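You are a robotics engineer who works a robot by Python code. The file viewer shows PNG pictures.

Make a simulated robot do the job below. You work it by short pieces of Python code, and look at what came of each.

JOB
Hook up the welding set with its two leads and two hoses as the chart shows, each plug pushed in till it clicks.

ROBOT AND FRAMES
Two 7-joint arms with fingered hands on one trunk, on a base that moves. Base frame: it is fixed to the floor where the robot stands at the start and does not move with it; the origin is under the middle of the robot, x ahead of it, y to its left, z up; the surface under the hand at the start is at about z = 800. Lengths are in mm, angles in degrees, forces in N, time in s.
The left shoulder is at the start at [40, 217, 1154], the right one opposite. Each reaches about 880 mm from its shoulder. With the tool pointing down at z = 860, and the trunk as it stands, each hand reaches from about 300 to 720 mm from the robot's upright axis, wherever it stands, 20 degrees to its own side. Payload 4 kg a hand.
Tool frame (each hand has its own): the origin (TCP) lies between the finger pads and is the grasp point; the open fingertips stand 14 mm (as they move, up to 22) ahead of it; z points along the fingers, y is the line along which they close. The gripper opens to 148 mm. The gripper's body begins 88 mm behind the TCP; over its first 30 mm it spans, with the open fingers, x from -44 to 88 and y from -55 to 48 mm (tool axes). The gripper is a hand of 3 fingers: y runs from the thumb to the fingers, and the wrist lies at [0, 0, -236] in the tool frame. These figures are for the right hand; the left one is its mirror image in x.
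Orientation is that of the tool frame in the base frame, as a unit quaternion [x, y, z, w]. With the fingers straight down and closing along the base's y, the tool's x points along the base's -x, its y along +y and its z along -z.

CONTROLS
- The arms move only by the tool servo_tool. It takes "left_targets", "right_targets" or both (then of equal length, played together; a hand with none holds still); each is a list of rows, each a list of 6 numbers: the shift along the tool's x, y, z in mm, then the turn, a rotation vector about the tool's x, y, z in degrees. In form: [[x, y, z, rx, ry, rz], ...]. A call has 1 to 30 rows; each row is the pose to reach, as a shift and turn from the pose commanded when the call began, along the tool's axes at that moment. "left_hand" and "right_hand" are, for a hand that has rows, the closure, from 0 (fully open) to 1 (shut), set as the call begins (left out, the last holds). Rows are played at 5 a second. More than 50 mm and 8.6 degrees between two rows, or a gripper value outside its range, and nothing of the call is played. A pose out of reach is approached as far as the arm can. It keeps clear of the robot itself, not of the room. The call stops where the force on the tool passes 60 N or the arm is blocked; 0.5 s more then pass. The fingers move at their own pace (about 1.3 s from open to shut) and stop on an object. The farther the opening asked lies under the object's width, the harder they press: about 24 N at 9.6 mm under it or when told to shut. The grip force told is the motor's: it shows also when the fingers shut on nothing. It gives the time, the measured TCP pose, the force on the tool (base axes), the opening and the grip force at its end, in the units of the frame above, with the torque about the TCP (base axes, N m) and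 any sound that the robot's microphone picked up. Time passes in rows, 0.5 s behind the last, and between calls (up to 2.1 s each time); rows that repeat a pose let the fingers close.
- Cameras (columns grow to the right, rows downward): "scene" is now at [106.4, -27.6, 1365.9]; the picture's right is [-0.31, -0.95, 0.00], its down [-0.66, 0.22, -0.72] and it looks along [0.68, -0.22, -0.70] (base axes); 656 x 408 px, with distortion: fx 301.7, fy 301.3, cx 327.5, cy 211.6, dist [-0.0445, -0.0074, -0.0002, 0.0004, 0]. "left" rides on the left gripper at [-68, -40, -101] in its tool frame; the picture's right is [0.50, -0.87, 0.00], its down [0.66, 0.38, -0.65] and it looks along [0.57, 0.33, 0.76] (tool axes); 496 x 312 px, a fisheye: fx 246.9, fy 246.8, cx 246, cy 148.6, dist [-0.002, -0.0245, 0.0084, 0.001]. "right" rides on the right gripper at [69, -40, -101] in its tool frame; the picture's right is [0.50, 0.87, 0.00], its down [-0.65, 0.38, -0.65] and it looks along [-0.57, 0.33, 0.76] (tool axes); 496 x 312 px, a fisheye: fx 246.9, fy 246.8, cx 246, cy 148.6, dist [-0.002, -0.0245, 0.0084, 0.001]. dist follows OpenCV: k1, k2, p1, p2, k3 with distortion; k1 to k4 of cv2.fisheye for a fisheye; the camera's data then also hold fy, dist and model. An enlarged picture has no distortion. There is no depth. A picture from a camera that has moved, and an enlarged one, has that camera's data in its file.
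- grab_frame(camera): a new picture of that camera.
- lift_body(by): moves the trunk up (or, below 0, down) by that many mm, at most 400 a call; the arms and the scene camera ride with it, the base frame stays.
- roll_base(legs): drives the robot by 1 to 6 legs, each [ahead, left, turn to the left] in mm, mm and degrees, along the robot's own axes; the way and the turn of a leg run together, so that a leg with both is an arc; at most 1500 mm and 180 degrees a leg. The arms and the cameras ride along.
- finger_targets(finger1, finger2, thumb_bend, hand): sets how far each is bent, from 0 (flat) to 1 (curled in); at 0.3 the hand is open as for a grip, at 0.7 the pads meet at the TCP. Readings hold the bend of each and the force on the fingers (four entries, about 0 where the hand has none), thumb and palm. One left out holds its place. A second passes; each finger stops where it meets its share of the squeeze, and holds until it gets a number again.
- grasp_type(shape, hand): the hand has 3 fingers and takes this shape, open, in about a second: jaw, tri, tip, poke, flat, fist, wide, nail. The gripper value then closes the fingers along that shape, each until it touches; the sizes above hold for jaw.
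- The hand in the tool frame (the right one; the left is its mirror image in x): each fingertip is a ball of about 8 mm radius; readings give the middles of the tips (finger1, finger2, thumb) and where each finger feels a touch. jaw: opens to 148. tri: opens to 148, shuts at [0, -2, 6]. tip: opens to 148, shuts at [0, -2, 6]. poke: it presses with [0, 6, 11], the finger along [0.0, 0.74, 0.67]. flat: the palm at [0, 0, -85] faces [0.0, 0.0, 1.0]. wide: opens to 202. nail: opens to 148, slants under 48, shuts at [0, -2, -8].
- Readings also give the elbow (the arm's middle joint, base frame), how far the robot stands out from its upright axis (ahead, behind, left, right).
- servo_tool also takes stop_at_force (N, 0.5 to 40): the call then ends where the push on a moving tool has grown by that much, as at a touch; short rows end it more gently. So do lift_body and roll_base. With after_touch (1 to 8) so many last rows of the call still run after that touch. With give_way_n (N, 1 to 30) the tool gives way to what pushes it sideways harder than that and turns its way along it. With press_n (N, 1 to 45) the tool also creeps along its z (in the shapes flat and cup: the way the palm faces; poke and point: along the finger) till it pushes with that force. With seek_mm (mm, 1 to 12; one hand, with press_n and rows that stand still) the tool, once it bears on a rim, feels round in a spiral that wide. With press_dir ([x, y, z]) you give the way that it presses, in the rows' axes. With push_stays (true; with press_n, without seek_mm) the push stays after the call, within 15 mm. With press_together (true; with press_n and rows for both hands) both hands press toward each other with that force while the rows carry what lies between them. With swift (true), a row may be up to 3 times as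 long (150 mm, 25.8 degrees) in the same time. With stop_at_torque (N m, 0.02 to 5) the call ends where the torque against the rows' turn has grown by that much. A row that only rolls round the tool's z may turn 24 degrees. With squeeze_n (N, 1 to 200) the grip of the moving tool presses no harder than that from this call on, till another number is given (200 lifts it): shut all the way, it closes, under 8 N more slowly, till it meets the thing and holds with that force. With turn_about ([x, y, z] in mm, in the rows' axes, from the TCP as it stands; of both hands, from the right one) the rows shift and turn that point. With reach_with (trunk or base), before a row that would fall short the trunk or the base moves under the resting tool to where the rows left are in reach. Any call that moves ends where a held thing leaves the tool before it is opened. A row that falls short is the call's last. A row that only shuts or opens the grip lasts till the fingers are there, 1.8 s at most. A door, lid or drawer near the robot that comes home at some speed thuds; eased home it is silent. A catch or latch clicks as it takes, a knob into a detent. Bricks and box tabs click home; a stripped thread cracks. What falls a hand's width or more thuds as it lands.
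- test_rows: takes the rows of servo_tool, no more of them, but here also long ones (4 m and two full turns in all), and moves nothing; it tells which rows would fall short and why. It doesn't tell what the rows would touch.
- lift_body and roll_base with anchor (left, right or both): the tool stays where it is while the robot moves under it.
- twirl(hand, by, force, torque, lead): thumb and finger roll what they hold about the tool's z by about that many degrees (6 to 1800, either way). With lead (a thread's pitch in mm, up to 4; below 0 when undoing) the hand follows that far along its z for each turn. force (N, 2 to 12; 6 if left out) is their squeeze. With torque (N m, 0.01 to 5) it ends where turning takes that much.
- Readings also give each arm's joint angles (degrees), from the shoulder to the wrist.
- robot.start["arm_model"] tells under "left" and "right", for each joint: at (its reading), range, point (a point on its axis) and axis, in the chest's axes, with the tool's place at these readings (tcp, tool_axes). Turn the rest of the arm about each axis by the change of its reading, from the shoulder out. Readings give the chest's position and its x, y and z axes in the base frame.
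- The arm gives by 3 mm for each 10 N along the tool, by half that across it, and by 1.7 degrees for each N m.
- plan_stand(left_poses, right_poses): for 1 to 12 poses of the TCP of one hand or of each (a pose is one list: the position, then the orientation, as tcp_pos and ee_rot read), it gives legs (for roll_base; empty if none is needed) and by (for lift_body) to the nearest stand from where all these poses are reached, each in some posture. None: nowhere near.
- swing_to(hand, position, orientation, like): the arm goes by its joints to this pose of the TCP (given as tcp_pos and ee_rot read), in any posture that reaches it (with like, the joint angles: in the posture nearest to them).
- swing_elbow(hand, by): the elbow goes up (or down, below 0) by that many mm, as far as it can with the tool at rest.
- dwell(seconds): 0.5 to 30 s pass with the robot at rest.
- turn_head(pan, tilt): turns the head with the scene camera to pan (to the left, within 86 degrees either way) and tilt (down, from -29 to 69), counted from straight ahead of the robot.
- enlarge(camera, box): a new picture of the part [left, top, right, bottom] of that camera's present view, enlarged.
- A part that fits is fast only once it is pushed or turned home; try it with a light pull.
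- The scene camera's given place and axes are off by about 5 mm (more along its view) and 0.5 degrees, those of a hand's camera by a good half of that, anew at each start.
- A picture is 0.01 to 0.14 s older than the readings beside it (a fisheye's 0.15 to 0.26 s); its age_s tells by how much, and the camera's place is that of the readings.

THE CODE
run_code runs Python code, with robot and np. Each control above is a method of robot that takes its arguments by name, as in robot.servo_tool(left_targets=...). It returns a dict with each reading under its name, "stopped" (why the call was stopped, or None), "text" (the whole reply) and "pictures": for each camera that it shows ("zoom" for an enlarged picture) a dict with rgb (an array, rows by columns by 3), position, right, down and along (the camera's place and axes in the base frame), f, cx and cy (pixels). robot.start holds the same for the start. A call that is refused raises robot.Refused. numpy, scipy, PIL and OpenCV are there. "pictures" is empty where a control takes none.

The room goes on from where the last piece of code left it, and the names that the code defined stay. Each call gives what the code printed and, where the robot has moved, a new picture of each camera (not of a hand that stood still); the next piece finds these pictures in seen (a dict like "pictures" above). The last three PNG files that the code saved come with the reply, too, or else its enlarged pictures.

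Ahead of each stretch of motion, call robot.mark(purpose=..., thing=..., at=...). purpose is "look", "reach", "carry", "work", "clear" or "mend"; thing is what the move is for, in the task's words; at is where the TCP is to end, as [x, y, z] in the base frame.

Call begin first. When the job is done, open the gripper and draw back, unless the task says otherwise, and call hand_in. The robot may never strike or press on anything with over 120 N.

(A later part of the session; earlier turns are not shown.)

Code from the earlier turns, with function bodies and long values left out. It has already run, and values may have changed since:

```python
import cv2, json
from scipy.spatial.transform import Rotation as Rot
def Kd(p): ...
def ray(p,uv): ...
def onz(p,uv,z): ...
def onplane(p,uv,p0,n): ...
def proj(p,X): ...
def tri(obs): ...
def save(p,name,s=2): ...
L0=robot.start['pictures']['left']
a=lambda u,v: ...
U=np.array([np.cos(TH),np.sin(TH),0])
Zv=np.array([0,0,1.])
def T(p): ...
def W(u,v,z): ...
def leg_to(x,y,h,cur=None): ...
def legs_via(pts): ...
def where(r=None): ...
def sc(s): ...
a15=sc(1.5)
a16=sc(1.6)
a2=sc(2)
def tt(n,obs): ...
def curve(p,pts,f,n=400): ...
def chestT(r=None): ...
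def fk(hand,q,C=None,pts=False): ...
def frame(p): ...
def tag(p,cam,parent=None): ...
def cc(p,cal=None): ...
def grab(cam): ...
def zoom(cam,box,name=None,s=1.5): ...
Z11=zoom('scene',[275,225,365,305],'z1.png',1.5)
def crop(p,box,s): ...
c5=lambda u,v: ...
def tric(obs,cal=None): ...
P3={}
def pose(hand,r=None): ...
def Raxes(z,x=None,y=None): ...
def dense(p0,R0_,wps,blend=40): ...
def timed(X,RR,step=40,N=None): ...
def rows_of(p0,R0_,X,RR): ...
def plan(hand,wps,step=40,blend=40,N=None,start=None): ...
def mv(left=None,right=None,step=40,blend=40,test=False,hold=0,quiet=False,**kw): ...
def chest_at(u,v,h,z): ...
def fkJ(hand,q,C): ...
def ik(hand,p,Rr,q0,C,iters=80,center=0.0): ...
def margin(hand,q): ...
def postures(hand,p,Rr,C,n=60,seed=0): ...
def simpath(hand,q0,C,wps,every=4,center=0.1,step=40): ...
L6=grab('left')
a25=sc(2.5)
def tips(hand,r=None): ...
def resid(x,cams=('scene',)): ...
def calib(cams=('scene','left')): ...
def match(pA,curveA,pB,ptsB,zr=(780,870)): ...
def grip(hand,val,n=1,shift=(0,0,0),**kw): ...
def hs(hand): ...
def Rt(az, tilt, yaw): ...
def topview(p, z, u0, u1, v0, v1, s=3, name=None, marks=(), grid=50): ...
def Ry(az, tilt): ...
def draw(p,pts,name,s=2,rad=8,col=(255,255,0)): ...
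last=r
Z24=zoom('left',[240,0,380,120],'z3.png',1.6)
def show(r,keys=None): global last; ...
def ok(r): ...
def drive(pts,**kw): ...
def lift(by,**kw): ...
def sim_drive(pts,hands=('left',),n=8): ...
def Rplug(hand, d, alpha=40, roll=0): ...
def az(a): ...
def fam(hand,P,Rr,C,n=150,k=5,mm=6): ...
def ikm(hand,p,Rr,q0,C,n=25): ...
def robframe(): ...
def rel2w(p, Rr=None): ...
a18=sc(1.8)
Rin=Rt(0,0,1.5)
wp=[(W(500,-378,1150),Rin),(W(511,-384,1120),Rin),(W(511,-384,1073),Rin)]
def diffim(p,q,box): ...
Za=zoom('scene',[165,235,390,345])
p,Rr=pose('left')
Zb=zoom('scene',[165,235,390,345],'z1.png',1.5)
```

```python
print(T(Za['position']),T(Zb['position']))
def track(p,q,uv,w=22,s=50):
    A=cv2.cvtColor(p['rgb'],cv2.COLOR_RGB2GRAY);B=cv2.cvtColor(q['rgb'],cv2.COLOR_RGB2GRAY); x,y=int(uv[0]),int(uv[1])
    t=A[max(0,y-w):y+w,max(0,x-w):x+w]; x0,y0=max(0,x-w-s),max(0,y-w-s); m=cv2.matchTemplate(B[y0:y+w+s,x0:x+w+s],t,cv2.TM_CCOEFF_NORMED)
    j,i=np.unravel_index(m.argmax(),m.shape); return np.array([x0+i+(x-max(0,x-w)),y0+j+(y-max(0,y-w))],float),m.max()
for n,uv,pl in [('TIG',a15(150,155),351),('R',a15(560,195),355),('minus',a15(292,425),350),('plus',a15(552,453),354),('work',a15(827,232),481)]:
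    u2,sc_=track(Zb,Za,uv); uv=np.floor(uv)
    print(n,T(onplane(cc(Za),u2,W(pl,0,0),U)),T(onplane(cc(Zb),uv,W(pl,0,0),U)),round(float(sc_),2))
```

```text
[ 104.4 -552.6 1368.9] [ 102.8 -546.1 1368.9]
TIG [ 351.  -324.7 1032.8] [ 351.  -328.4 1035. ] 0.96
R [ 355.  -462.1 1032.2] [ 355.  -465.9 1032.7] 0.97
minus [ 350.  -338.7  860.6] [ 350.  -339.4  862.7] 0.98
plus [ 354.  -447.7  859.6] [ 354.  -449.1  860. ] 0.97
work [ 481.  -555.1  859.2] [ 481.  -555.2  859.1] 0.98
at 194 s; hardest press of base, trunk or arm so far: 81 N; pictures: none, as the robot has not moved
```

```python
p,Rr=pose('left')
rows=[list(Rr.inv().apply(W(0,s,0)))+[0,0,0] for s in (4,8,12,16,18,19)]
r=robot.servo_tool(left_targets=rows); show(r); hs('left')
Zc=zoom('scene',[165,235,390,345])
for n,uv,pl in [('TIG',a15(150,155),351),('minus',a15(292,425),350),('plus',a15(552,453),354)]:
    u2,sc_=track(Zb,Zc,uv); print(n,T(onplane(cc(Zc),u2,W(pl,0,0),U)))
```

```text
t 196.1 stopped: None | base [  -9. -563.] 1.5 | L [ 511.2 -389.2 1080. ] F [-0.8  5.7 -8.2] | R [ 435.9 -823.9 1141.7] F [-0.9  0.1  0.4]
   left w 2.2 F 24.0 bend [0.7, 0.7, 0.69] ff [5.5, 2.3, 0.0, 0.1, 22.9, 0.1] tips [[-3.5, 8.4, 5.7], [6.0, 6.6, 5.9], [0.5, -7.0, 3.8]] force [-0.8  5.7 -8.2] tq [-0.08, -0.04, 0.02]
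TIG [ 351.  -326.1 1032.6]
minus [ 350.  -339.2  861.2]
plus [ 354.  -448.6  860.3]
at 196 s; hardest press of base, trunk or arm so far: 81 N; pictures: scene, left, 200_zoom.png
```

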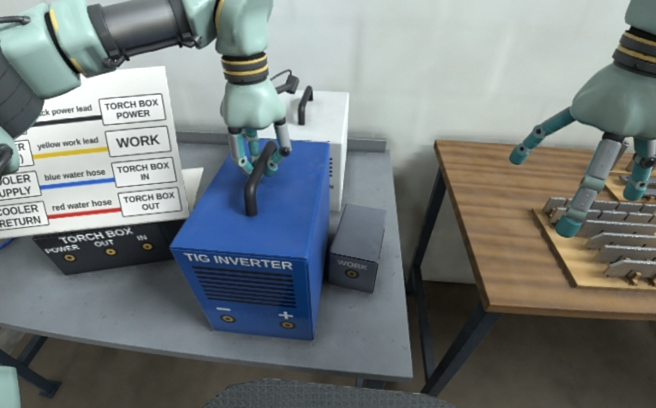

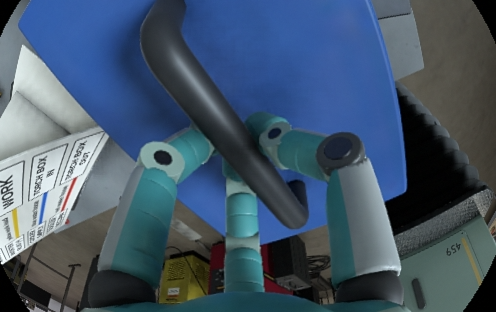

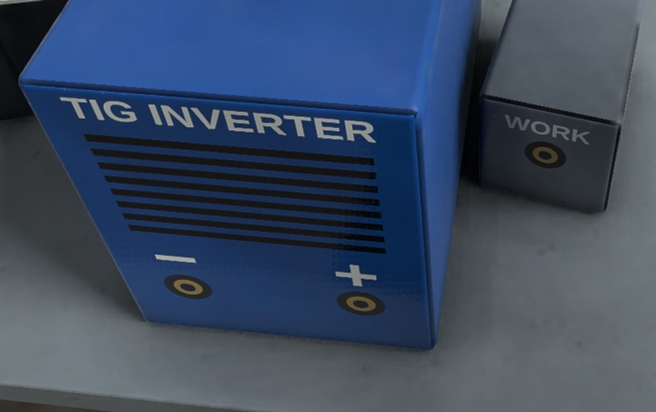

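```python
Zh=zoom('scene',[195,20,325,190],'z1.png',2); Lh=grab('left'); save(Lh,'z2.png',2.5); rh=last
Zw=zoom('scene',[0,0,300,180],'z3.png',2)
p,Rr=pose('left'); print(Rr.inv().apply(cc(Lh)['position']-p), rh['left_fingertips'])
print((proj(cc(Zh),tips('left'))+.5)*2-.5,(proj(cc(Lh),tips('left'))+.5)*2.5-.5)
```

```text
[ -69.7  -43.3 -101.5] [[-3.5, 8.4, 5.7], [6.0, 6.6, 5.9], [0.5, -7.0, 3.8]]
[[656.4 733.9]
 [654.2 749.6]
 [694.1 738.2]] [[572.9 343.3]
 [602.3 368.1]
 [643.  332.9]]
at 196 s; hardest press of base, trunk or arm so far: 81 N; pictures: z1.png, z2.png, z3.png
```

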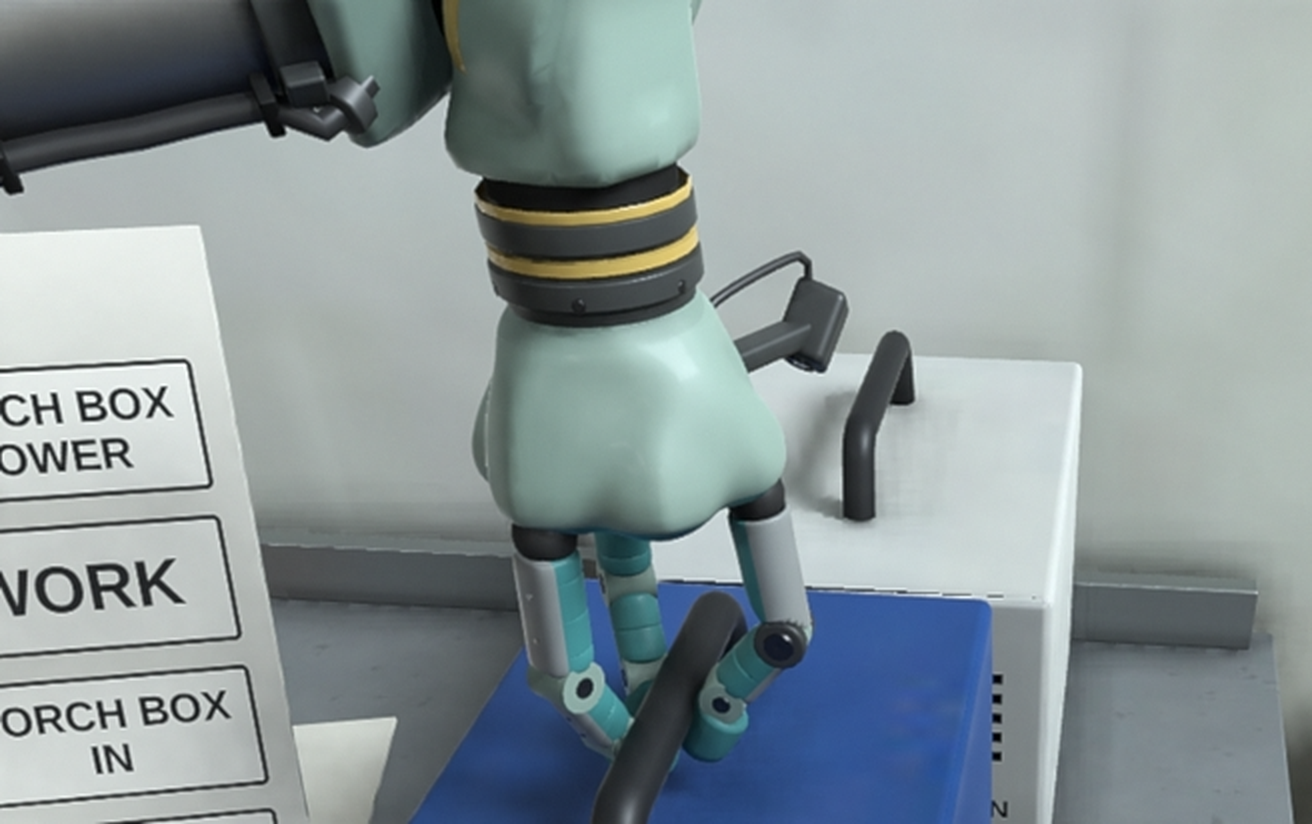

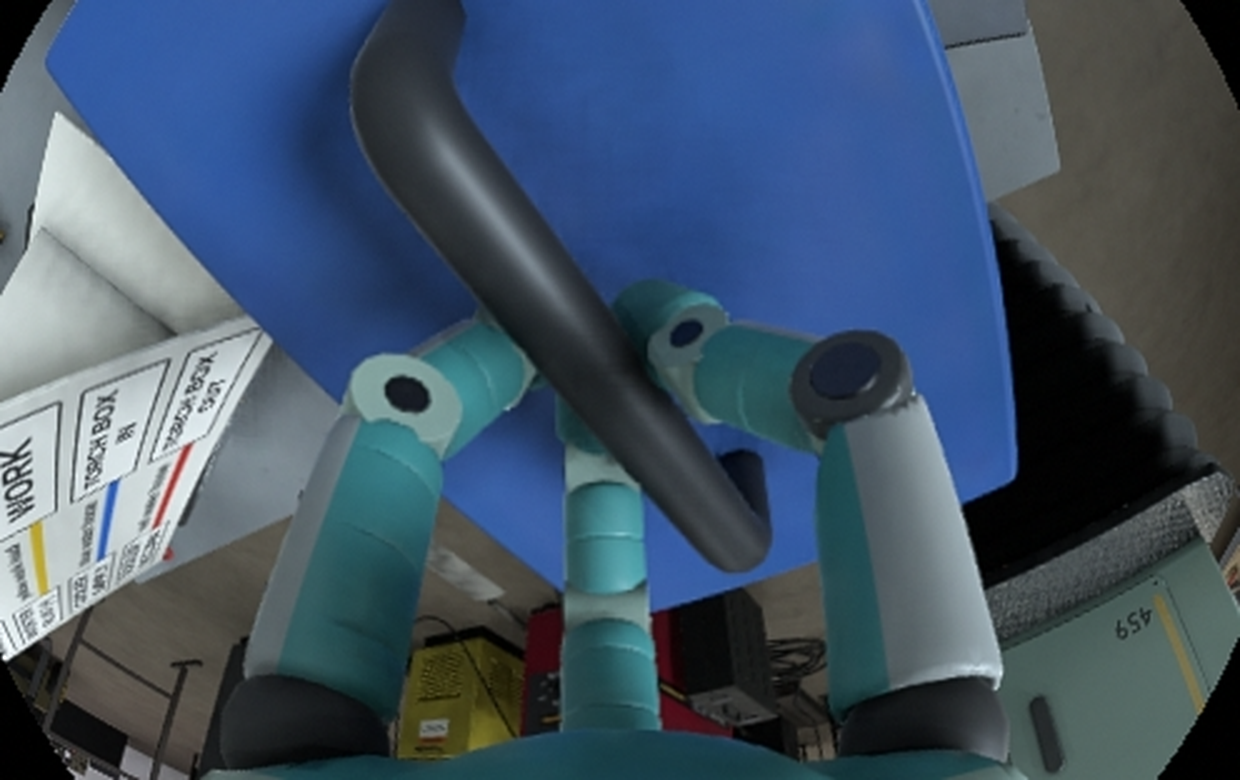

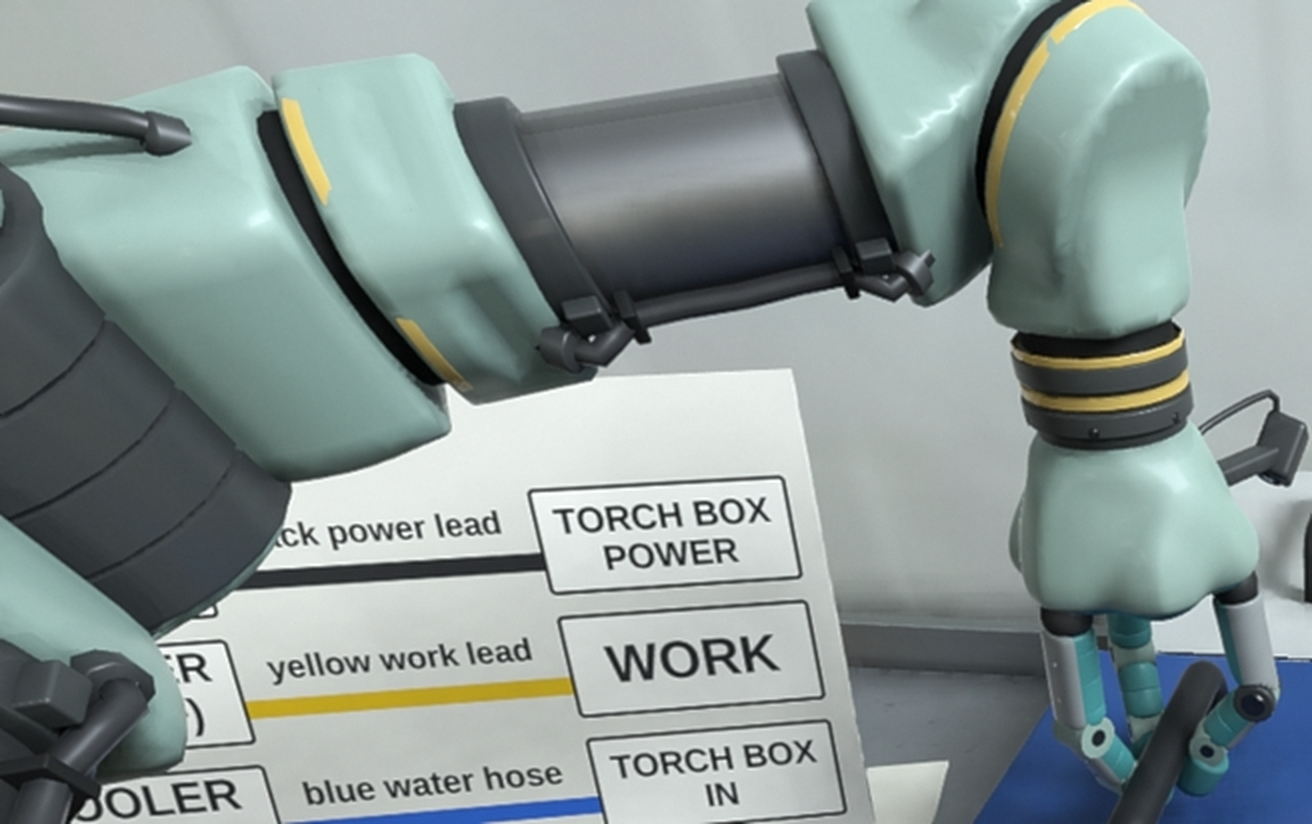

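```python
def tool(X,hand='left',r=None):
    p,Rr=pose(hand,r); return Rr.inv().apply(X-p)
p,Rr=pose('left'); xh=Rr.apply([1,0,0])
for n,uv in dict(pip=(780,645),dip=(721,706),mcp=(755,500)).items():
    print(n,tool(onplane(cc(Zh),a2(*uv),p+xh*(8 if n!='mcp' else 0),xh)))
for n,uv in dict(pip=(850,375),dip=(686,332)).items():
    print('L',n,tool(onplane(cc(Lh),a25(*uv),p-xh*8,xh)))
for nm,Lx in (('open',L0),('0.6',L6)):
    pl=np.array(Lx['position']); 
# widths across the view
vd=p-cc(Zh)['position']; vd[2]=0; vd/=np.linalg.norm(vd)
for n,(A_,B_) in dict(flange=((478,205),(695,185)),housing=((447,130),(700,120)),body=((472,450),(786,450)),cam=((785,330),(848,310))).items():
    o=p if n!='cam' else p+Rr.apply([-68,-40,-101])
    X1,X2=[onplane(cc(Zh),a2(*q),o,vd) for q in (A_,B_)]; print(n,round(np.linalg.norm(X1-X2)),tool(X1),tool(X2))
M,P=fk('left',last['left_joint angles'],chestT(),True)
print([tool(x) for x in P[3:]],(proj(cc(Zw),P[3:])*2).round())
for n,(A_,B_,k) in dict(forearm=((670,95),(715,300),.55),wristlink=((815,10),(935,305),.85),elbowlink=((420,58),(560,385),.2),top=((1207,100),(985,160),1)).items():
    o=P[4]+(P[5]-P[4])*k; nn=o-cc(Zw)['position']
    X1,X2=[onplane(cc(Zw),a2(*q),o,nn) for q in (A_,B_)]; print(n,round(np.linalg.norm(X1-X2)),tool(X1),tool(X2))
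# plug sizes
for n,(pp,zz,pts) in dict(blue=(Z11,812,[(246,469),(293,470),(395,473),(439,474)])).items():
    X=[onz(cc(pp),a15(*q),zz) for q in pts]; print(n,[round(np.linalg.norm(x-X[0]),1) for x in X])
    o=X[1]; nn=o-cc(pp)['position']; print('dia',np.linalg.norm(onplane(cc(pp),a15(330,447),o,nn)-onplane(cc(pp),a15(330,497),o,nn)),np.linalg.norm(onplane(cc(pp),a15(270,460),o,nn)-onplane(cc(pp),a15(270,478),o,nn)))
X=[onz(cc(Z24),a16(*q),z_) for q,z_ in [((303,282),820),((232,373),817),((108,518),813),((60,577),811)]]; print('black',[round(np.linalg.norm(x-X[0]),1) for x in X])
o=X[1]; nn=o-cc(Z24)['position']; print('dia',np.linalg.norm(onplane(cc(Z24),a16(192,334),o,nn)-onplane(cc(Z24),a16(271,413),o,nn)),np.linalg.norm(onplane(cc(Z24),a16(235,335),o,nn)-onplane(cc(Z24),a16(268,365),o,nn)))
```

```text
pip [  8.  -44.8 -41.3]
dip [  8.  -21.3 -15.8]
mcp [ -0.  -39.9 -88.7]
L pip [ -8.  -43.5 -39.8]
L dip [ -8.  -20.  -14.4]
flange 59 [   9.6   25.2 -175.8] [ -11.2  -30.2 -176.7]
housing 66 [  10.9   28.5 -194.3] [ -12.4  -33.6 -192.7]
body 95 [  15.7   41.7 -108.5] [-17.5 -47.1 -97.8]
cam 22 [ -67.4  -38.3 -117.8] [ -75.   -58.8 -122.4]
[array([ 177.9,  216.3, -203.3]), array([ 106.4,  158.4, -221.6]), array([   3.6,    0.8, -238.7]), array([   3.4,    0.7, -183.7])] [[ -90.  413.]
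 [ 342.  256.]
 [1047.  127.]
 [1083.  324.]]
forearm 49 [  55.4   85.5 -251.3] [  64.6   88.4 -203.3]
wristlink 74 [  27.6   52.3 -267.9] [  30.6   38.2 -195.1]
elbowlink 75 [  82.3  130.7 -261.1] [  92.7  126.4 -187. ]
top 71 [ -14.8  -45.6 -244. ] [  11.6   19.5 -231.2]
blue [np.float64(0.0), np.float64(15.8), np.float64(50.0), np.float64(64.7)]
dia 16.248564865272854 5.838124872220655
black [np.float64(0.0), np.float64(17.9), np.float64(51.5), np.float64(66.5)]
dia 19.873344600756152 7.87458041238499
at 196 s; hardest press of base, trunk or arm so far: 81 N; pictures: none, as the robot has not moved
```

```python
robot.mark(purpose='work',thing='inverter',at=list(W(420,-392,1085)))
p,Rr=pose('left')
rows=[list(Rr.inv().apply(W(-du,dv,dz)))+[0,0,0] for du,dv,dz in [(0,1,-5),(5,1,-7),(10,1,-7),(15,1,-7)]]
r=robot.servo_tool(left_targets=rows); show(r); hs('left')
p,Rr=pose('left')
r=mv(left=[(W(440,-392,1075),Rin)],step=5,stop_at_force=10); hs('left')
Za=zoom('scene',[165,150,390,345],'z1.png',1.5)
```

```text
t 197.3 stopped: None | base [  -9. -563.] 1.5 | L [ 502.6 -388.  1075.2] F [ 9.5  4.8 -7.5] | R [ 436.4 -824.2 1141.4] F [ 0.2 -0.4 -0.5]
   left w 2.0 F 24.7 bend [0.71, 0.71, 0.69] ff [7.2, 4.6, 0.1, 0.0, 20.9, 0.0] tips [[-4.7, 3.5, 7.1], [4.5, 4.1, 3.7], [-0.3, -5.2, 3.8]] force [ 9.5  4.8 -7.5] tq [-0.03, 0.13, 0.07]
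t 200.3 stopped: stopped in row 12 (left hand): the force on the tool changed by as much as was asked; the commanded pose now lies on the row's line, as far along as the tool got | base [ -10. -563.] 1.6 | L [ 454.7 -389.7 1073.5] F [ 2.5  4.4 -2.3] | R [ 435.9 -823.8 1141.8] F [ 0.7 -0.8  0.3]
left at [ 454.7 -389.7 1073.5] err [14.7  2.3 -1.5] deg 0.3 elbow [ 307.5 -147.6 1278.8] q [113.6, 35.9, -94.5, 102.9, -108.4, 116.1, -61.7]
   left w 1.6 F 23.2 bend [0.7, 0.71, 0.69] ff [5.2, 0.0, 0.0, 0.0, 21.4, 0.1] tips [[-6.1, 3.5, 6.3], [3.1, 5.6, 4.2], [-0.3, -5.2, 3.8]] force [ 2.5  4.4 -2.3] tq [0.0, 0.0, 0.0]
at 200 s; hardest press of base, trunk or arm so far: 81 N; pictures: scene, left, z1.png
```

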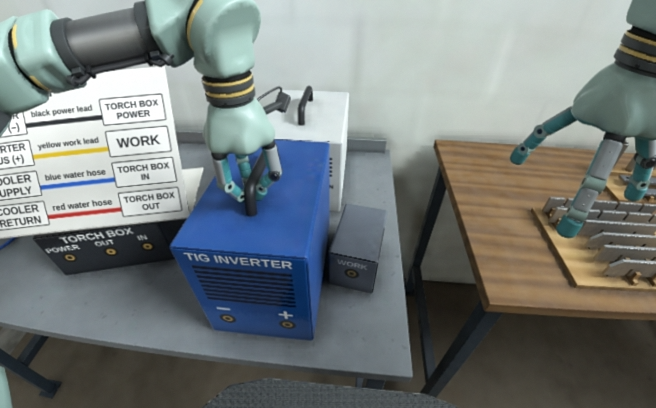

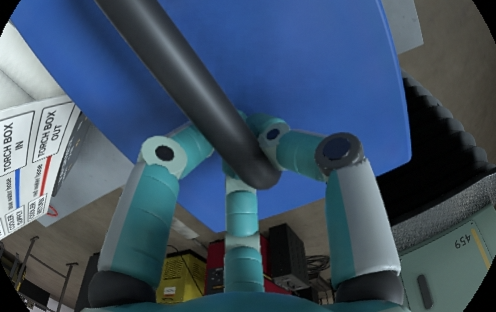

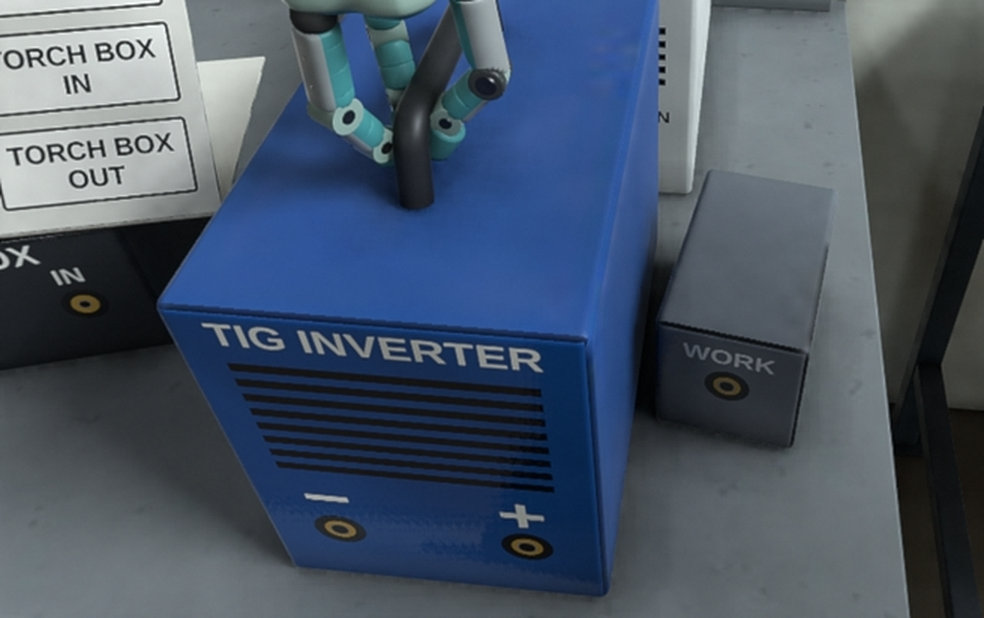

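```python
INV0=dict(minus=P3['MINUS'].copy(),plus=P3['PLUS'].copy())
p,Rr=pose('left')
rows=[[0]*6]*3+[list(Rr.inv().apply(W(-3*i,-0.08*i,0)))+[0,0,0] for i in range(1,16)]
r=robot.servo_tool(left_targets=rows,press_n=30,press_dir=list(Rr.inv().apply(Zv))); show(r); hs('left')
Zb=zoom('scene',[165,150,390,375],'z1.png',1.5)
```

```text
t 204.5 stopped: None | base [  -9. -563.] 1.5 | L [ 425.8 -389.4 1078.6] F [ 38.7   1.9 -31. ] | R [ 440.4 -823.5 1139.3] F [-1.   0.4  0.1]
   left w 0.1 F 23.7 bend [0.7, 0.73, 0.69] ff [12.2, 0.0, 0.1, 0.1, 42.8, 0.0] tips [[-9.4, -0.3, 6.3], [-2.9, 6.5, 2.0], [-0.6, -10.1, 5.9]] force [ 38.7   1.9 -31. ] tq [-0.03, 0.09, 0.51]
at 204 s; hardest press of base, trunk or arm so far: 81 N; pictures: scene, right, left, z1.png
```

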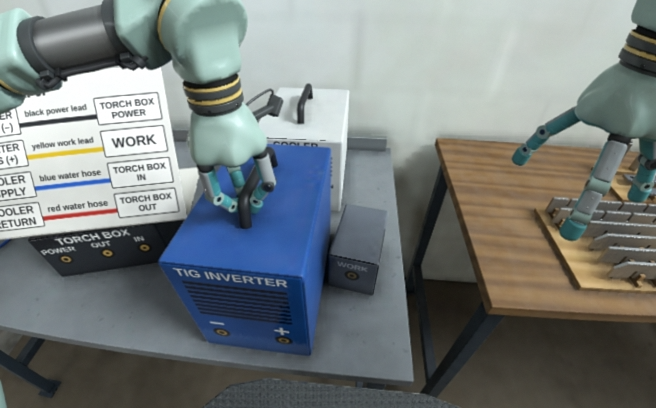

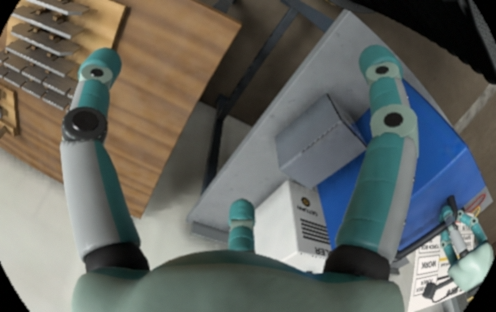

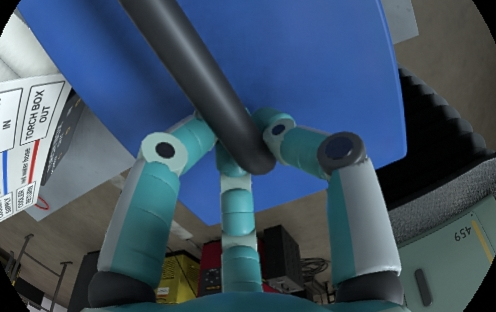

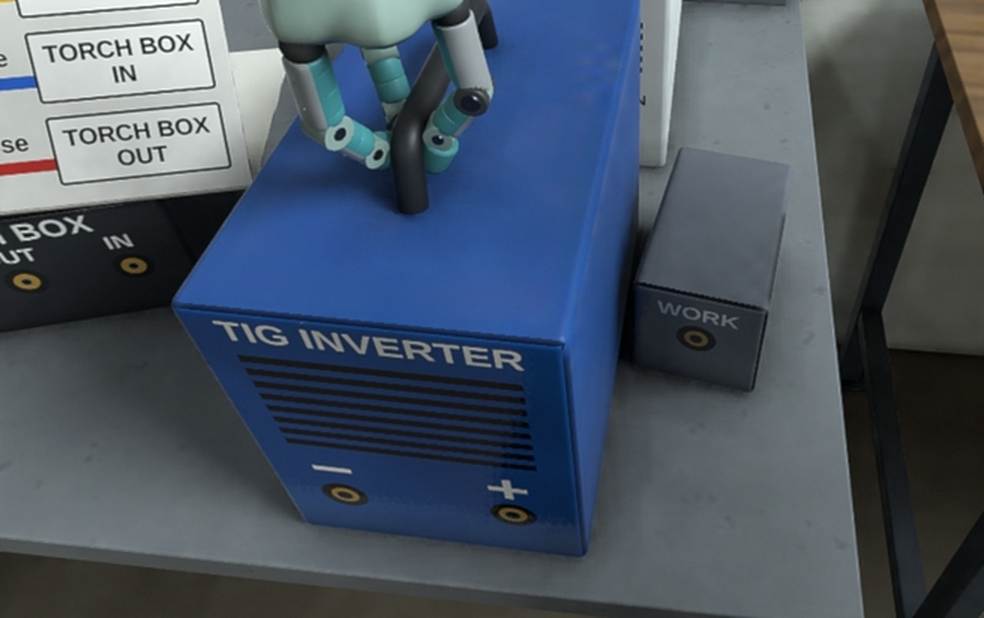

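```python
print('edge',[T(onz(cc(Zb),a15(*q),802)) for q in [(5,538),(400,573),(700,600)]])
print('FL,FR bot',T(onz(cc(Zb),a15(307,523),802)),T(onz(cc(Zb),a15(585,556),802)))
print('FL,FR top',T(onz(cc(Zb),a15(173,303),1050)),T(onz(cc(Zb),a15(568,341),1050)))
print('before   ',T(onz(cc(Za),a15(158,302),1050)),T(onz(cc(Za),a15(590,336),1050)),T(onz(cc(Za),a15(296,566),802)),T(onz(cc(Za),a15(607,596),802)))
print('sockets',T(onz(cc(Zb),a15(345,494),861)),T(onz(cc(Zb),a15(514,514),861)))
```

```text
edge [array([294.9, -93.6, 802. ]), array([ 307.8, -372.2,  802. ]), array([ 316.8, -572.4,  802. ])]
FL,FR bot [ 331.6 -296.2  802. ] [ 334.6 -493.1  802. ]
FL,FR top [ 331.8 -298.4 1050. ] [ 334.7 -495.1 1050. ]
before    [ 352.1 -297.4 1050. ] [ 357.9 -494.1 1050. ] [ 350.8 -296.5  802. ] [ 357.2 -493.4  802. ]
sockets [ 330.1 -339.6  861. ] [ 331.4 -450.6  861. ]
at 204 s; hardest press of base, trunk or arm so far: 81 N; pictures: none, as the robot has not moved
```

```python
p,Rr=pose('left')
rows=[[0]*6]*3+[list(Rr.inv().apply(W(-3.3*i,-0.05*i,0)))+[0,0,0] for i in range(1,16)]
r=robot.servo_tool(left_targets=rows,press_n=38,press_dir=list(Rr.inv().apply(Zv))); show(r); hs('left')
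Zb=zoom('scene',[130,150,390,405],'z1.png',1.5)
```

```text
t 208.6 stopped: None | base [  -9. -563.] 1.5 | L [ 374.8 -390.6 1081.6] F [ 33.8   1.9 -39.7] | R [ 440.1 -823.3 1138. ] F [ 0.7 -0.5 -0.1]
   left w 0.0 F 23.7 bend [0.7, 0.73, 0.69] ff [39.1, 0.1, 0.1, 0.0, 40.7, 0.0] tips [[-8.2, 1.3, 6.8], [-2.0, 5.9, 2.1], [-0.3, -12.9, 6.9]] force [ 33.8   1.9 -39.7] tq [0.0, 0.14, 0.51]
at 209 s; hardest press of base, trunk or arm so far: 81 N; pictures: scene, left, z1.png
```

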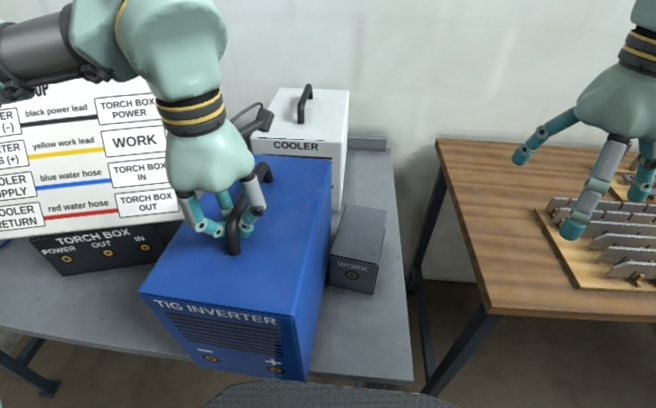

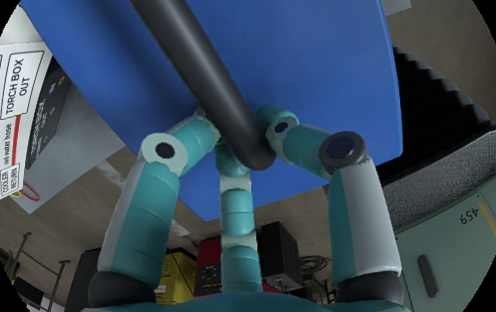

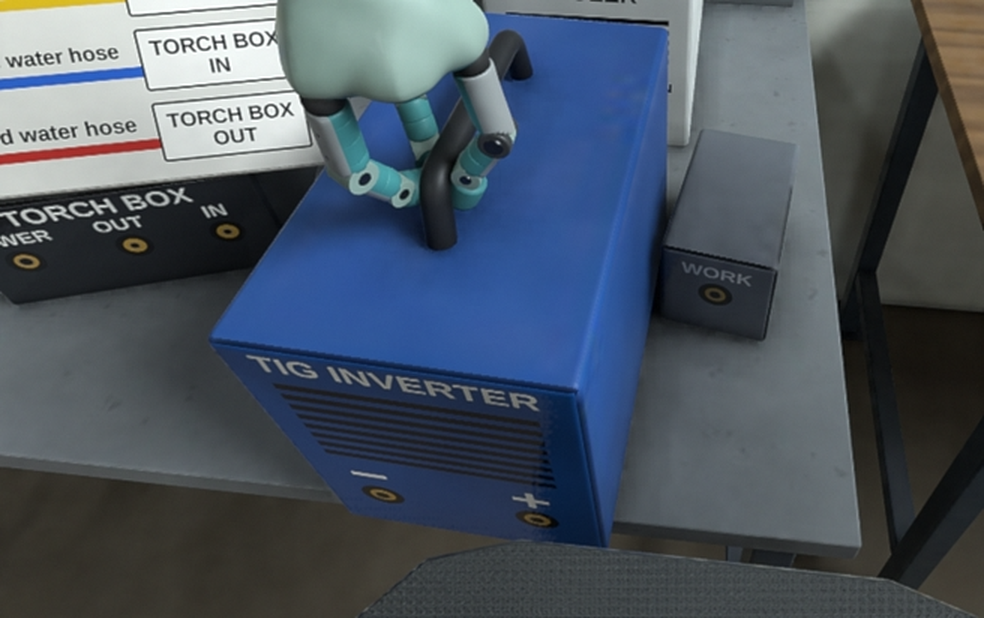

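```python
robot.mark(purpose='clear',thing='inverter handle',at=list(W(420,-384,1150)))
p,Rr=pose('left')
rows=[list(Rr.inv().apply(W(du,0,dz)))+[0,0,0] for du,dz in [(5,-1),(10,-3),(14,-7),(18,-12),(24,-17),(34,-20),(46,-20),(56,-20)]]
r=robot.servo_tool(left_targets=rows); show(r); hs('left')
p,Rr=pose('left')
r=grip('left',0.42,n=6,shift=W(0,6,0))
Zb=zoom('scene',[130,130,390,405],'z1.png',1.5); Rz=grab('right'); save(Rz,'z2.png',2)
```

```text
t 210.6 stopped: None | base [  -9. -563.] 1.5 | L [ 412.  -390.5 1074.4] F [-9.4  2.3 -8.9] | R [ 435.1 -823.2 1140.2] F [-0.1 -0.6  0. ]
   left w 0.7 F 23.9 bend [0.71, 0.73, 0.69] ff [10.7, 0.1, 0.0, 0.0, 1.5, 0.0] tips [[-7.4, -0.4, 5.6], [0.1, 5.7, 1.3], [0.2, -8.4, 5.3]] force [-9.4  2.3 -8.9] tq [-0.04, -0.06, 0.18]
t 212.2 stopped: None | base [  -9. -563.] 1.5 | L [ 417.5 -385.1 1075.7] F [ 0.4  0.  -0.1] | R [ 437.4 -825.4 1140.8] F [-0.4  0.6 -0.3]
   left w 85.0 F 0.0 bend [0.47, 0.47, 0.47] ff [0.1, 0.0, 0.0, 0.0, 0.1, 0.0] tips [[-43.8, 25.0, 5.7], [43.0, 24.4, 5.6], [-0.8, -51.5, 6.3]] force [ 0.4  0.  -0.1] tq [-0.03, 0.0, -0.03]
at 212 s; hardest press of base, trunk or arm so far: 81 N; pictures: scene, right, left, z1.png, z2.png
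```

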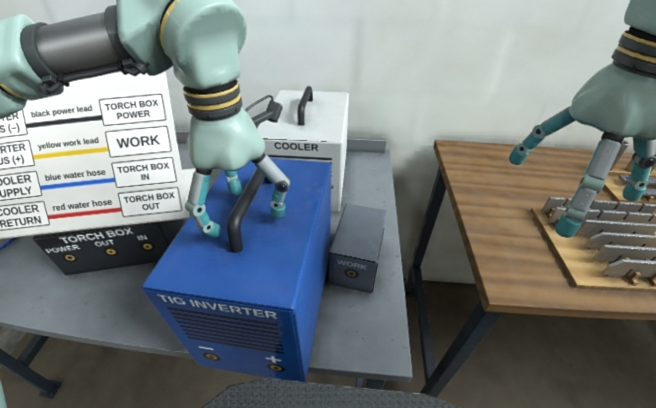

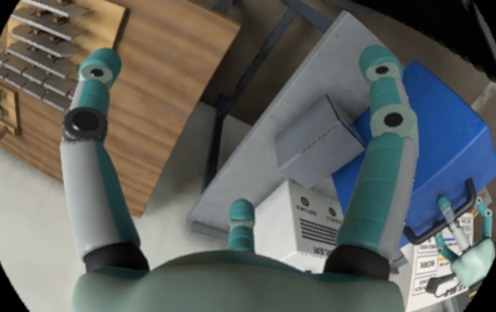

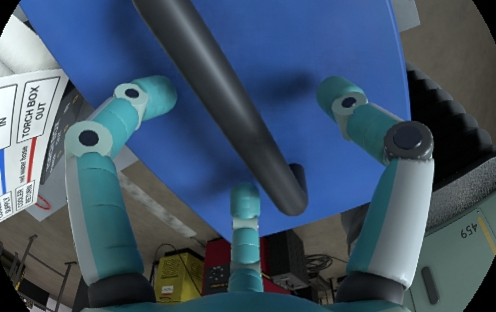

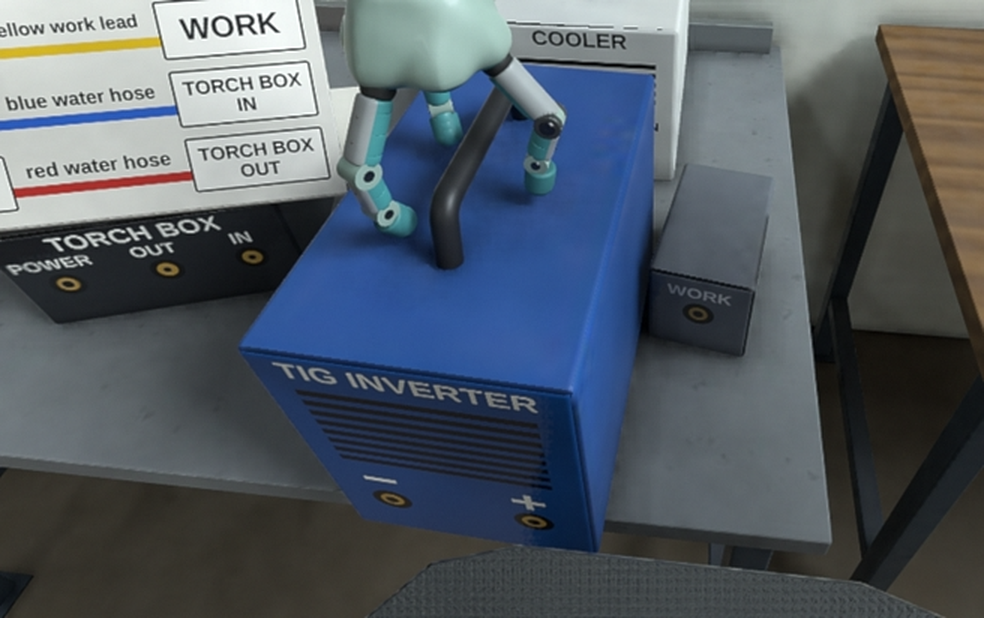

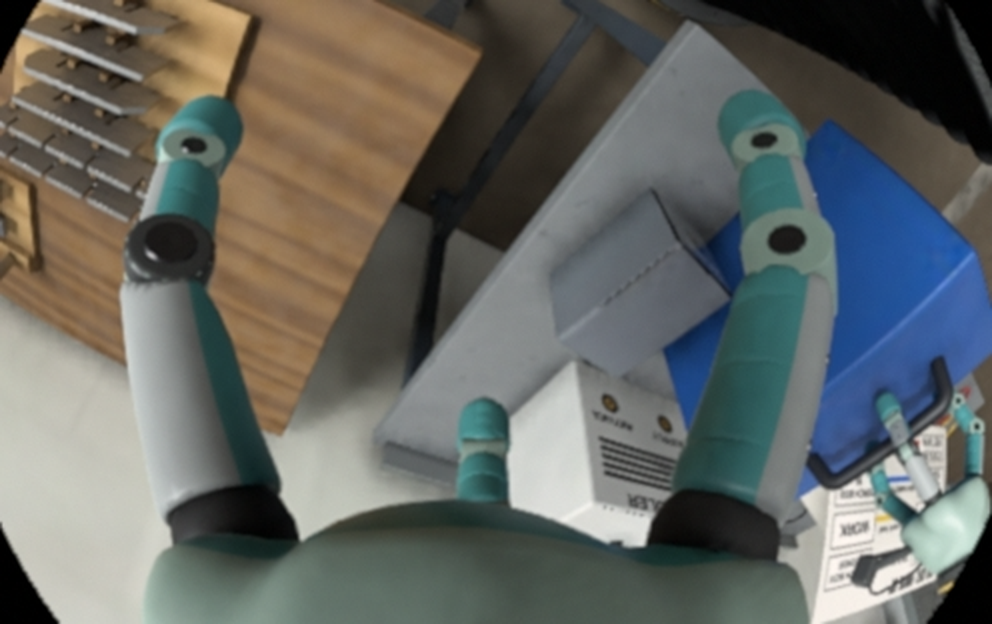

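```python
Z35=zoom('right',[275,175,355,262],'z1.png',1.8)
FL,FR,BR=[onz(cc(Zb),a15(*q),1050) for q in [(241,348),(573,391),(652,72)]]; print(T(FL),T(FR),T(BR))
print('sockets',T(onz(cc(Zb),a15(392,498),861)),T(onz(cc(Zb),a15(535,521),861)))
# low side squeeze: fingertips shut, pointing inward and down
def Rside(hand,dip=30,fwd=0,roll=0):
    sg=-1 if hand=='left' else 1
    z=W(np.sin(np.radians(fwd)),sg*np.cos(np.radians(dip)),-np.sin(np.radians(dip)))
    return Raxes(z,y=-U if roll is None else U)*Rot.from_euler('z',roll or 0,degrees=True)
for st in [(-130,-395,0,1153),(-130,-395,0,1053)]:
  C=chest_at(*st)
  for hand,P in (('left',W(380,-296,880)),('right',W(380,-494,880))):
    for roll in (0,90,180,270):
        Rr=Rside(hand,35,15,roll); q,m=ikm(hand,P,Rr,last[hand+'_joint angles'],C)
        cam=P+Rr.apply([-68 if hand=='left' else 69,-40,-101])
        print(st,hand,roll,q.round(),m,'elb',T(fkJ(hand,q,C)[2][3]).round(),'cam',T(cam).round())
```

```text
[ 281.7 -298.9 1050. ] [ 279.7 -492.2 1050. ] [ 597.9 -495.6 1050. ]
sockets [ 280.  -337.5  861. ] [ 277.9 -449.1  861. ]
(-130, -395, 0, 1153) left 0 [  60.   52.  -74.  106.  -91.   42. -147.] 25 elb [ 129.   93. 1036.] cam [ 316. -263.  986.]
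(-130, -395, 0, 1153) left 90 [ 103.   43. -140.  106. -144.  -15. -138.] 7 elb [ 191.   55. 1196.] cam [ 289. -207.  894.]
(-130, -395, 0, 1153) left 180 [ 58.  52. -72. 106. -93.  43.  33.] 71 elb [ 127.   92. 1031.] cam [ 393. -169.  886.]
(-130, -395, 0, 1153) left 270 [ 57.  51. -70. 106. -94.  44. -57.] 70 elb [ 126.   91. 1027.] cam [ 421. -225.  979.]
(-130, -395, 0, 1153) right 0 [  26.   11.    2.  106. -159.  125.  171.] 1 elb [  96. -680.  845.] cam [ 316. -526.  987.]
(-130, -395, 0, 1153) right 90 [ 58.  52. -72. 106. -92.  43. -57.] 72 elb [ 126. -880. 1031.] cam [ 421. -565.  979.]
(-130, -395, 0, 1153) right 180 [ 57.  52. -70. 106. -93.  44.  33.] 71 elb [ 125. -880. 1028.] cam [ 393. -622.  885.]
(-130, -395, 0, 1153) right 270 [ 51.  50. -62. 106. -98.  50. 122.] 50 elb [ 119. -874. 1006.] cam [ 288. -583.  893.]
(-130, -395, 0, 1053) left 0 [  71.   54.  -72.  112.  -92.   51. -139.] 33 elb [139. 101. 984.] cam [ 316. -263.  986.]
(-130, -395, 0, 1053) left 90 [  76.   55.  -80.  112.  -89.   45. -171.] -1 elb [ 140.  104. 1004.] cam [ 289. -207.  894.]
(-130, -395, 0, 1053) left 180 [ 70.  54. -71. 112. -92.  51.  41.] 72 elb [139. 101. 983.] cam [ 393. -169.  886.]
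(-130, -395, 0, 1053) left 270 [ 69.  54. -69. 112. -93.  52. -49.] 71 elb [138. 100. 979.] cam [ 421. -225.  979.]
(-130, -395, 0, 1053) right 0 [  37.   11.    3.  112. -163.  141.  171.] -1 elb [ 153. -680.  787.] cam [ 316. -526.  987.]
(-130, -395, 0, 1053) right 90 [ 69.  54. -69. 111. -93.  52. -49.] 71 elb [ 137. -889.  979.] cam [ 421. -565.  979.]
(-130, -395, 0, 1053) right 180 [ 69.  54. -69. 111. -93.  52.  41.] 71 elb [ 137. -889.  979.] cam [ 393. -622.  885.]
(-130, -395, 0, 1053) right 270 [  54.   48.  -48.  111. -105.   68.  128.] 44 elb [ 134. -869.  921.] cam [ 288. -583.  893.]
at 212 s; hardest press of base, trunk or arm so far: 81 N; pictures: z1.png
```

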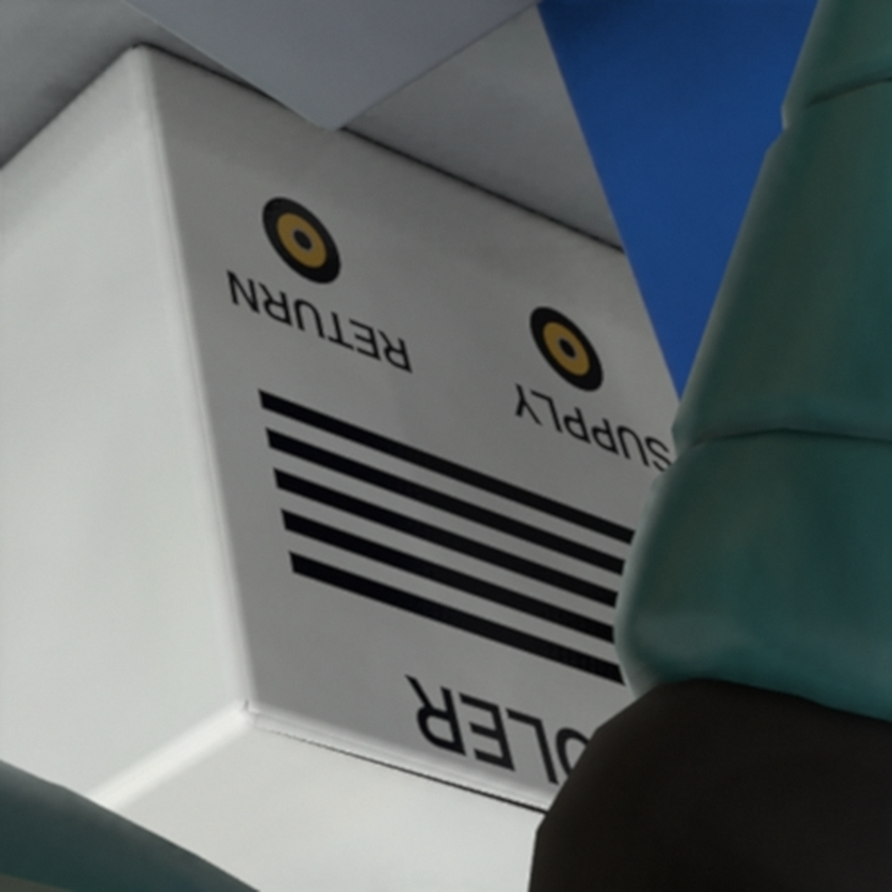

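```python
P3['SUPPLY']=onplane(cc(Z35),a18(567,348),P3['N'],n if False else np.cross(Zv,P3['cooler FL top']-P3['cooler FR top'])); print('SUPPLY',T(P3['SUPPLY']),'RETURN',T(onplane(cc(Z35),a18(302,240),P3['N'],np.cross(Zv,P3['cooler FL top']-P3['cooler FR top']))))
p,Rr=pose('left')
ok(mv(left=[(p+Zv*72,Rr)],step=30))
robot.mark(purpose='reach',thing='inverter',at=list(W(385,-290,885)))
drive([(-115,-396,0)])
RL,RR_=Rside('left',22,15,270),Rside('right',22,15,180)
wl=[(W(345,-205,1020),Rside('left',55,10,270)),(W(378,-250,905),RL),(W(385,-272,887),RL)]
wr=[(W(345,-610,1020),Rside('right',55,10,215)),(W(378,-543,905),RR_),(W(385,-520,887),RR_)]
simpath('left',last['left_joint angles'],chestT(),wl,every=3); simpath('right',last['right_joint angles'],chestT(),wr,every=3)
mv(left=wl,right=wr,test=True);
```

```text
SUPPLY [ 719.3 -344.   864.2] RETURN [ 722.3 -453.7  863.5]
t 213.5 stopped: None | base [ -10. -563.] 1.5 | L [ 415.5 -386.7 1145.8] F [0.4 0.2 0.6] | R [ 437.4 -825.5 1140.9] F [0.4 0.1 0.2]
left at [ 415.5 -386.7 1145.8] err [-2.  -1.7 -1.9] deg 0.0 elbow [ 281.2 -145.3 1322. ] q [123.0, 36.9, -92.7, 104.3, -103.5, 123.5, -63.8]
t 215.9 stopped: None | base [-116. -402.] -0.5 | L [ 314.6 -235.8 1146.2] F [ 0.6 -0.  -0.2] | R [ 321.8 -674.5 1140.5] F [-0.1 -0.6 -0.2]
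0 tcp [ 314. -232. 1135.] err 0 q [ 120.   40.  -90.  106. -103.  120.  -61.] elb [ 188.   27. 1303.] wr [ 307. -216. 1370.]
3 tcp [ 336. -213. 1054.] err 0 q [  98.   57.  -80.  116. -100.   93.  -55.] elb [ 147.  108. 1192.] wr [ 305. -111. 1264.]
6 tcp [ 358. -223.  974.] err 0 q [ 73.  65. -73. 114. -86.  59. -61.] elb [ 103.  135. 1111.] wr [ 310.  -51. 1128.]
9 tcp [ 381. -261.  896.] err 0 q [ 49.  58. -65. 103. -62.  41. -86.] elb [  99.  113. 1023.] wr [322. -49. 982.]
10 tcp [ 385. -272.  887.] err 0 q [ 49.  57. -66. 102. -62.  39. -85.] elb [ 106.  106. 1016.] wr [326. -60. 972.]
0 tcp [ 318. -670. 1135.] err 0 q [ 117.   51.  -87.  105. -118.  135.   94.] elb [ 149. -881. 1272.] wr [ 310. -675. 1371.]
3 tcp [ 329. -645. 1088.] err 0 q [ 103.   57.  -76.  113. -111.  114.   89.] elb [ 137. -909. 1211.] wr [ 293. -701. 1314.]
6 tcp [ 340. -621. 1041.] err 0 q [  88.   62.  -70.  116. -103.   93.   74.] elb [ 117. -928. 1159.] wr [ 296. -731. 1245.]
9 tcp [ 355. -589.  984.] err 0 q [ 70.  65. -66. 116. -93.  66.  56.] elb [  96. -936. 1105.] wr [ 301. -751. 1146.]
12 tcp [ 374. -551.  919.] err 0 q [ 49.  60. -60. 108. -74.  46.  20.] elb [  88. -920. 1031.] wr [ 313. -755. 1020.]
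14 tcp [ 385. -520.  887.] err 0 q [ 44.  53. -59. 102. -71.  43.  10.] elb [ 101. -895.  995.] wr [ 326. -732.  973.]
15 rows; every row is in reach
left fingertips at the last pose, as now bent (base frame): [[332.0, -376.0, 866.0], [245.0, -369.0, 857.0], [280.0, -399.0, 932.0]]
right fingertips at the last pose, as now bent (base frame): [[169.0, -610.0, 816.0], [185.0, -560.0, 948.0], [282.0, -648.0, 894.0]]
at 216 s; hardest press of base, trunk or arm so far: 81 N; pictures: scene, right, left
```

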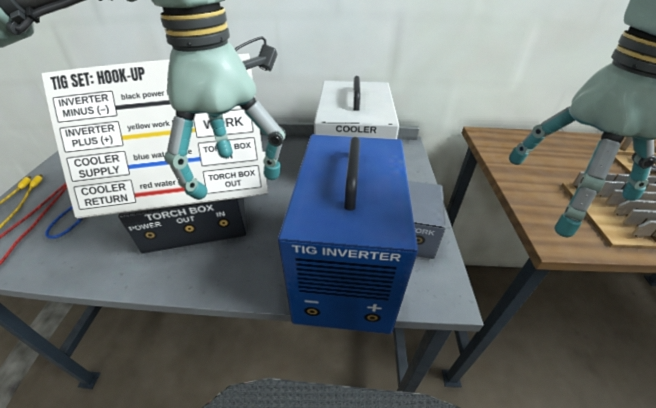

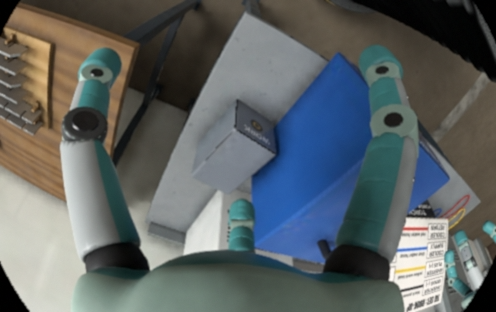

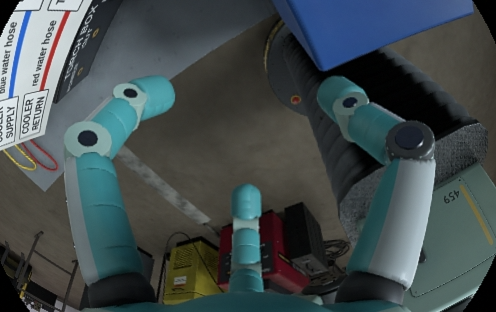

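```python
S15=grab('scene')
ok(mv(left=wl,right=wr,left_hand=1.0,right_hand=1.0,step=36))
Zb=zoom('scene',[190,180,500,380],'z1.png',1.6)
```

```text
t 219.7 stopped: None | base [-116. -402.] -0.5 | L [ 386.2 -271.7  886.7] F [-0.3 -1.1  0.7] | R [ 382.4 -521.1  886.1] F [-1.5 -3.8  0.9]
left at [ 386.2 -271.7  886.7] err [ 1.2  0.3 -0.3] deg 0.1 elbow [ 103.1  107.9 1015.8] q [48.1, 56.7, -64.9, 102.7, -63.2, 39.9, -84.7]
right at [ 382.4 -521.1  886.1] err [-2.6 -1.1 -0.9] deg 0.4 elbow [  92.2 -899.4  989.6] q [42.7, 53.8, -56.8, 103.4, -72.2, 43.7, 10.1]
at 221 s; hardest press of base, trunk or arm so far: 81 N; pictures: scene, right, left, z1.png
```

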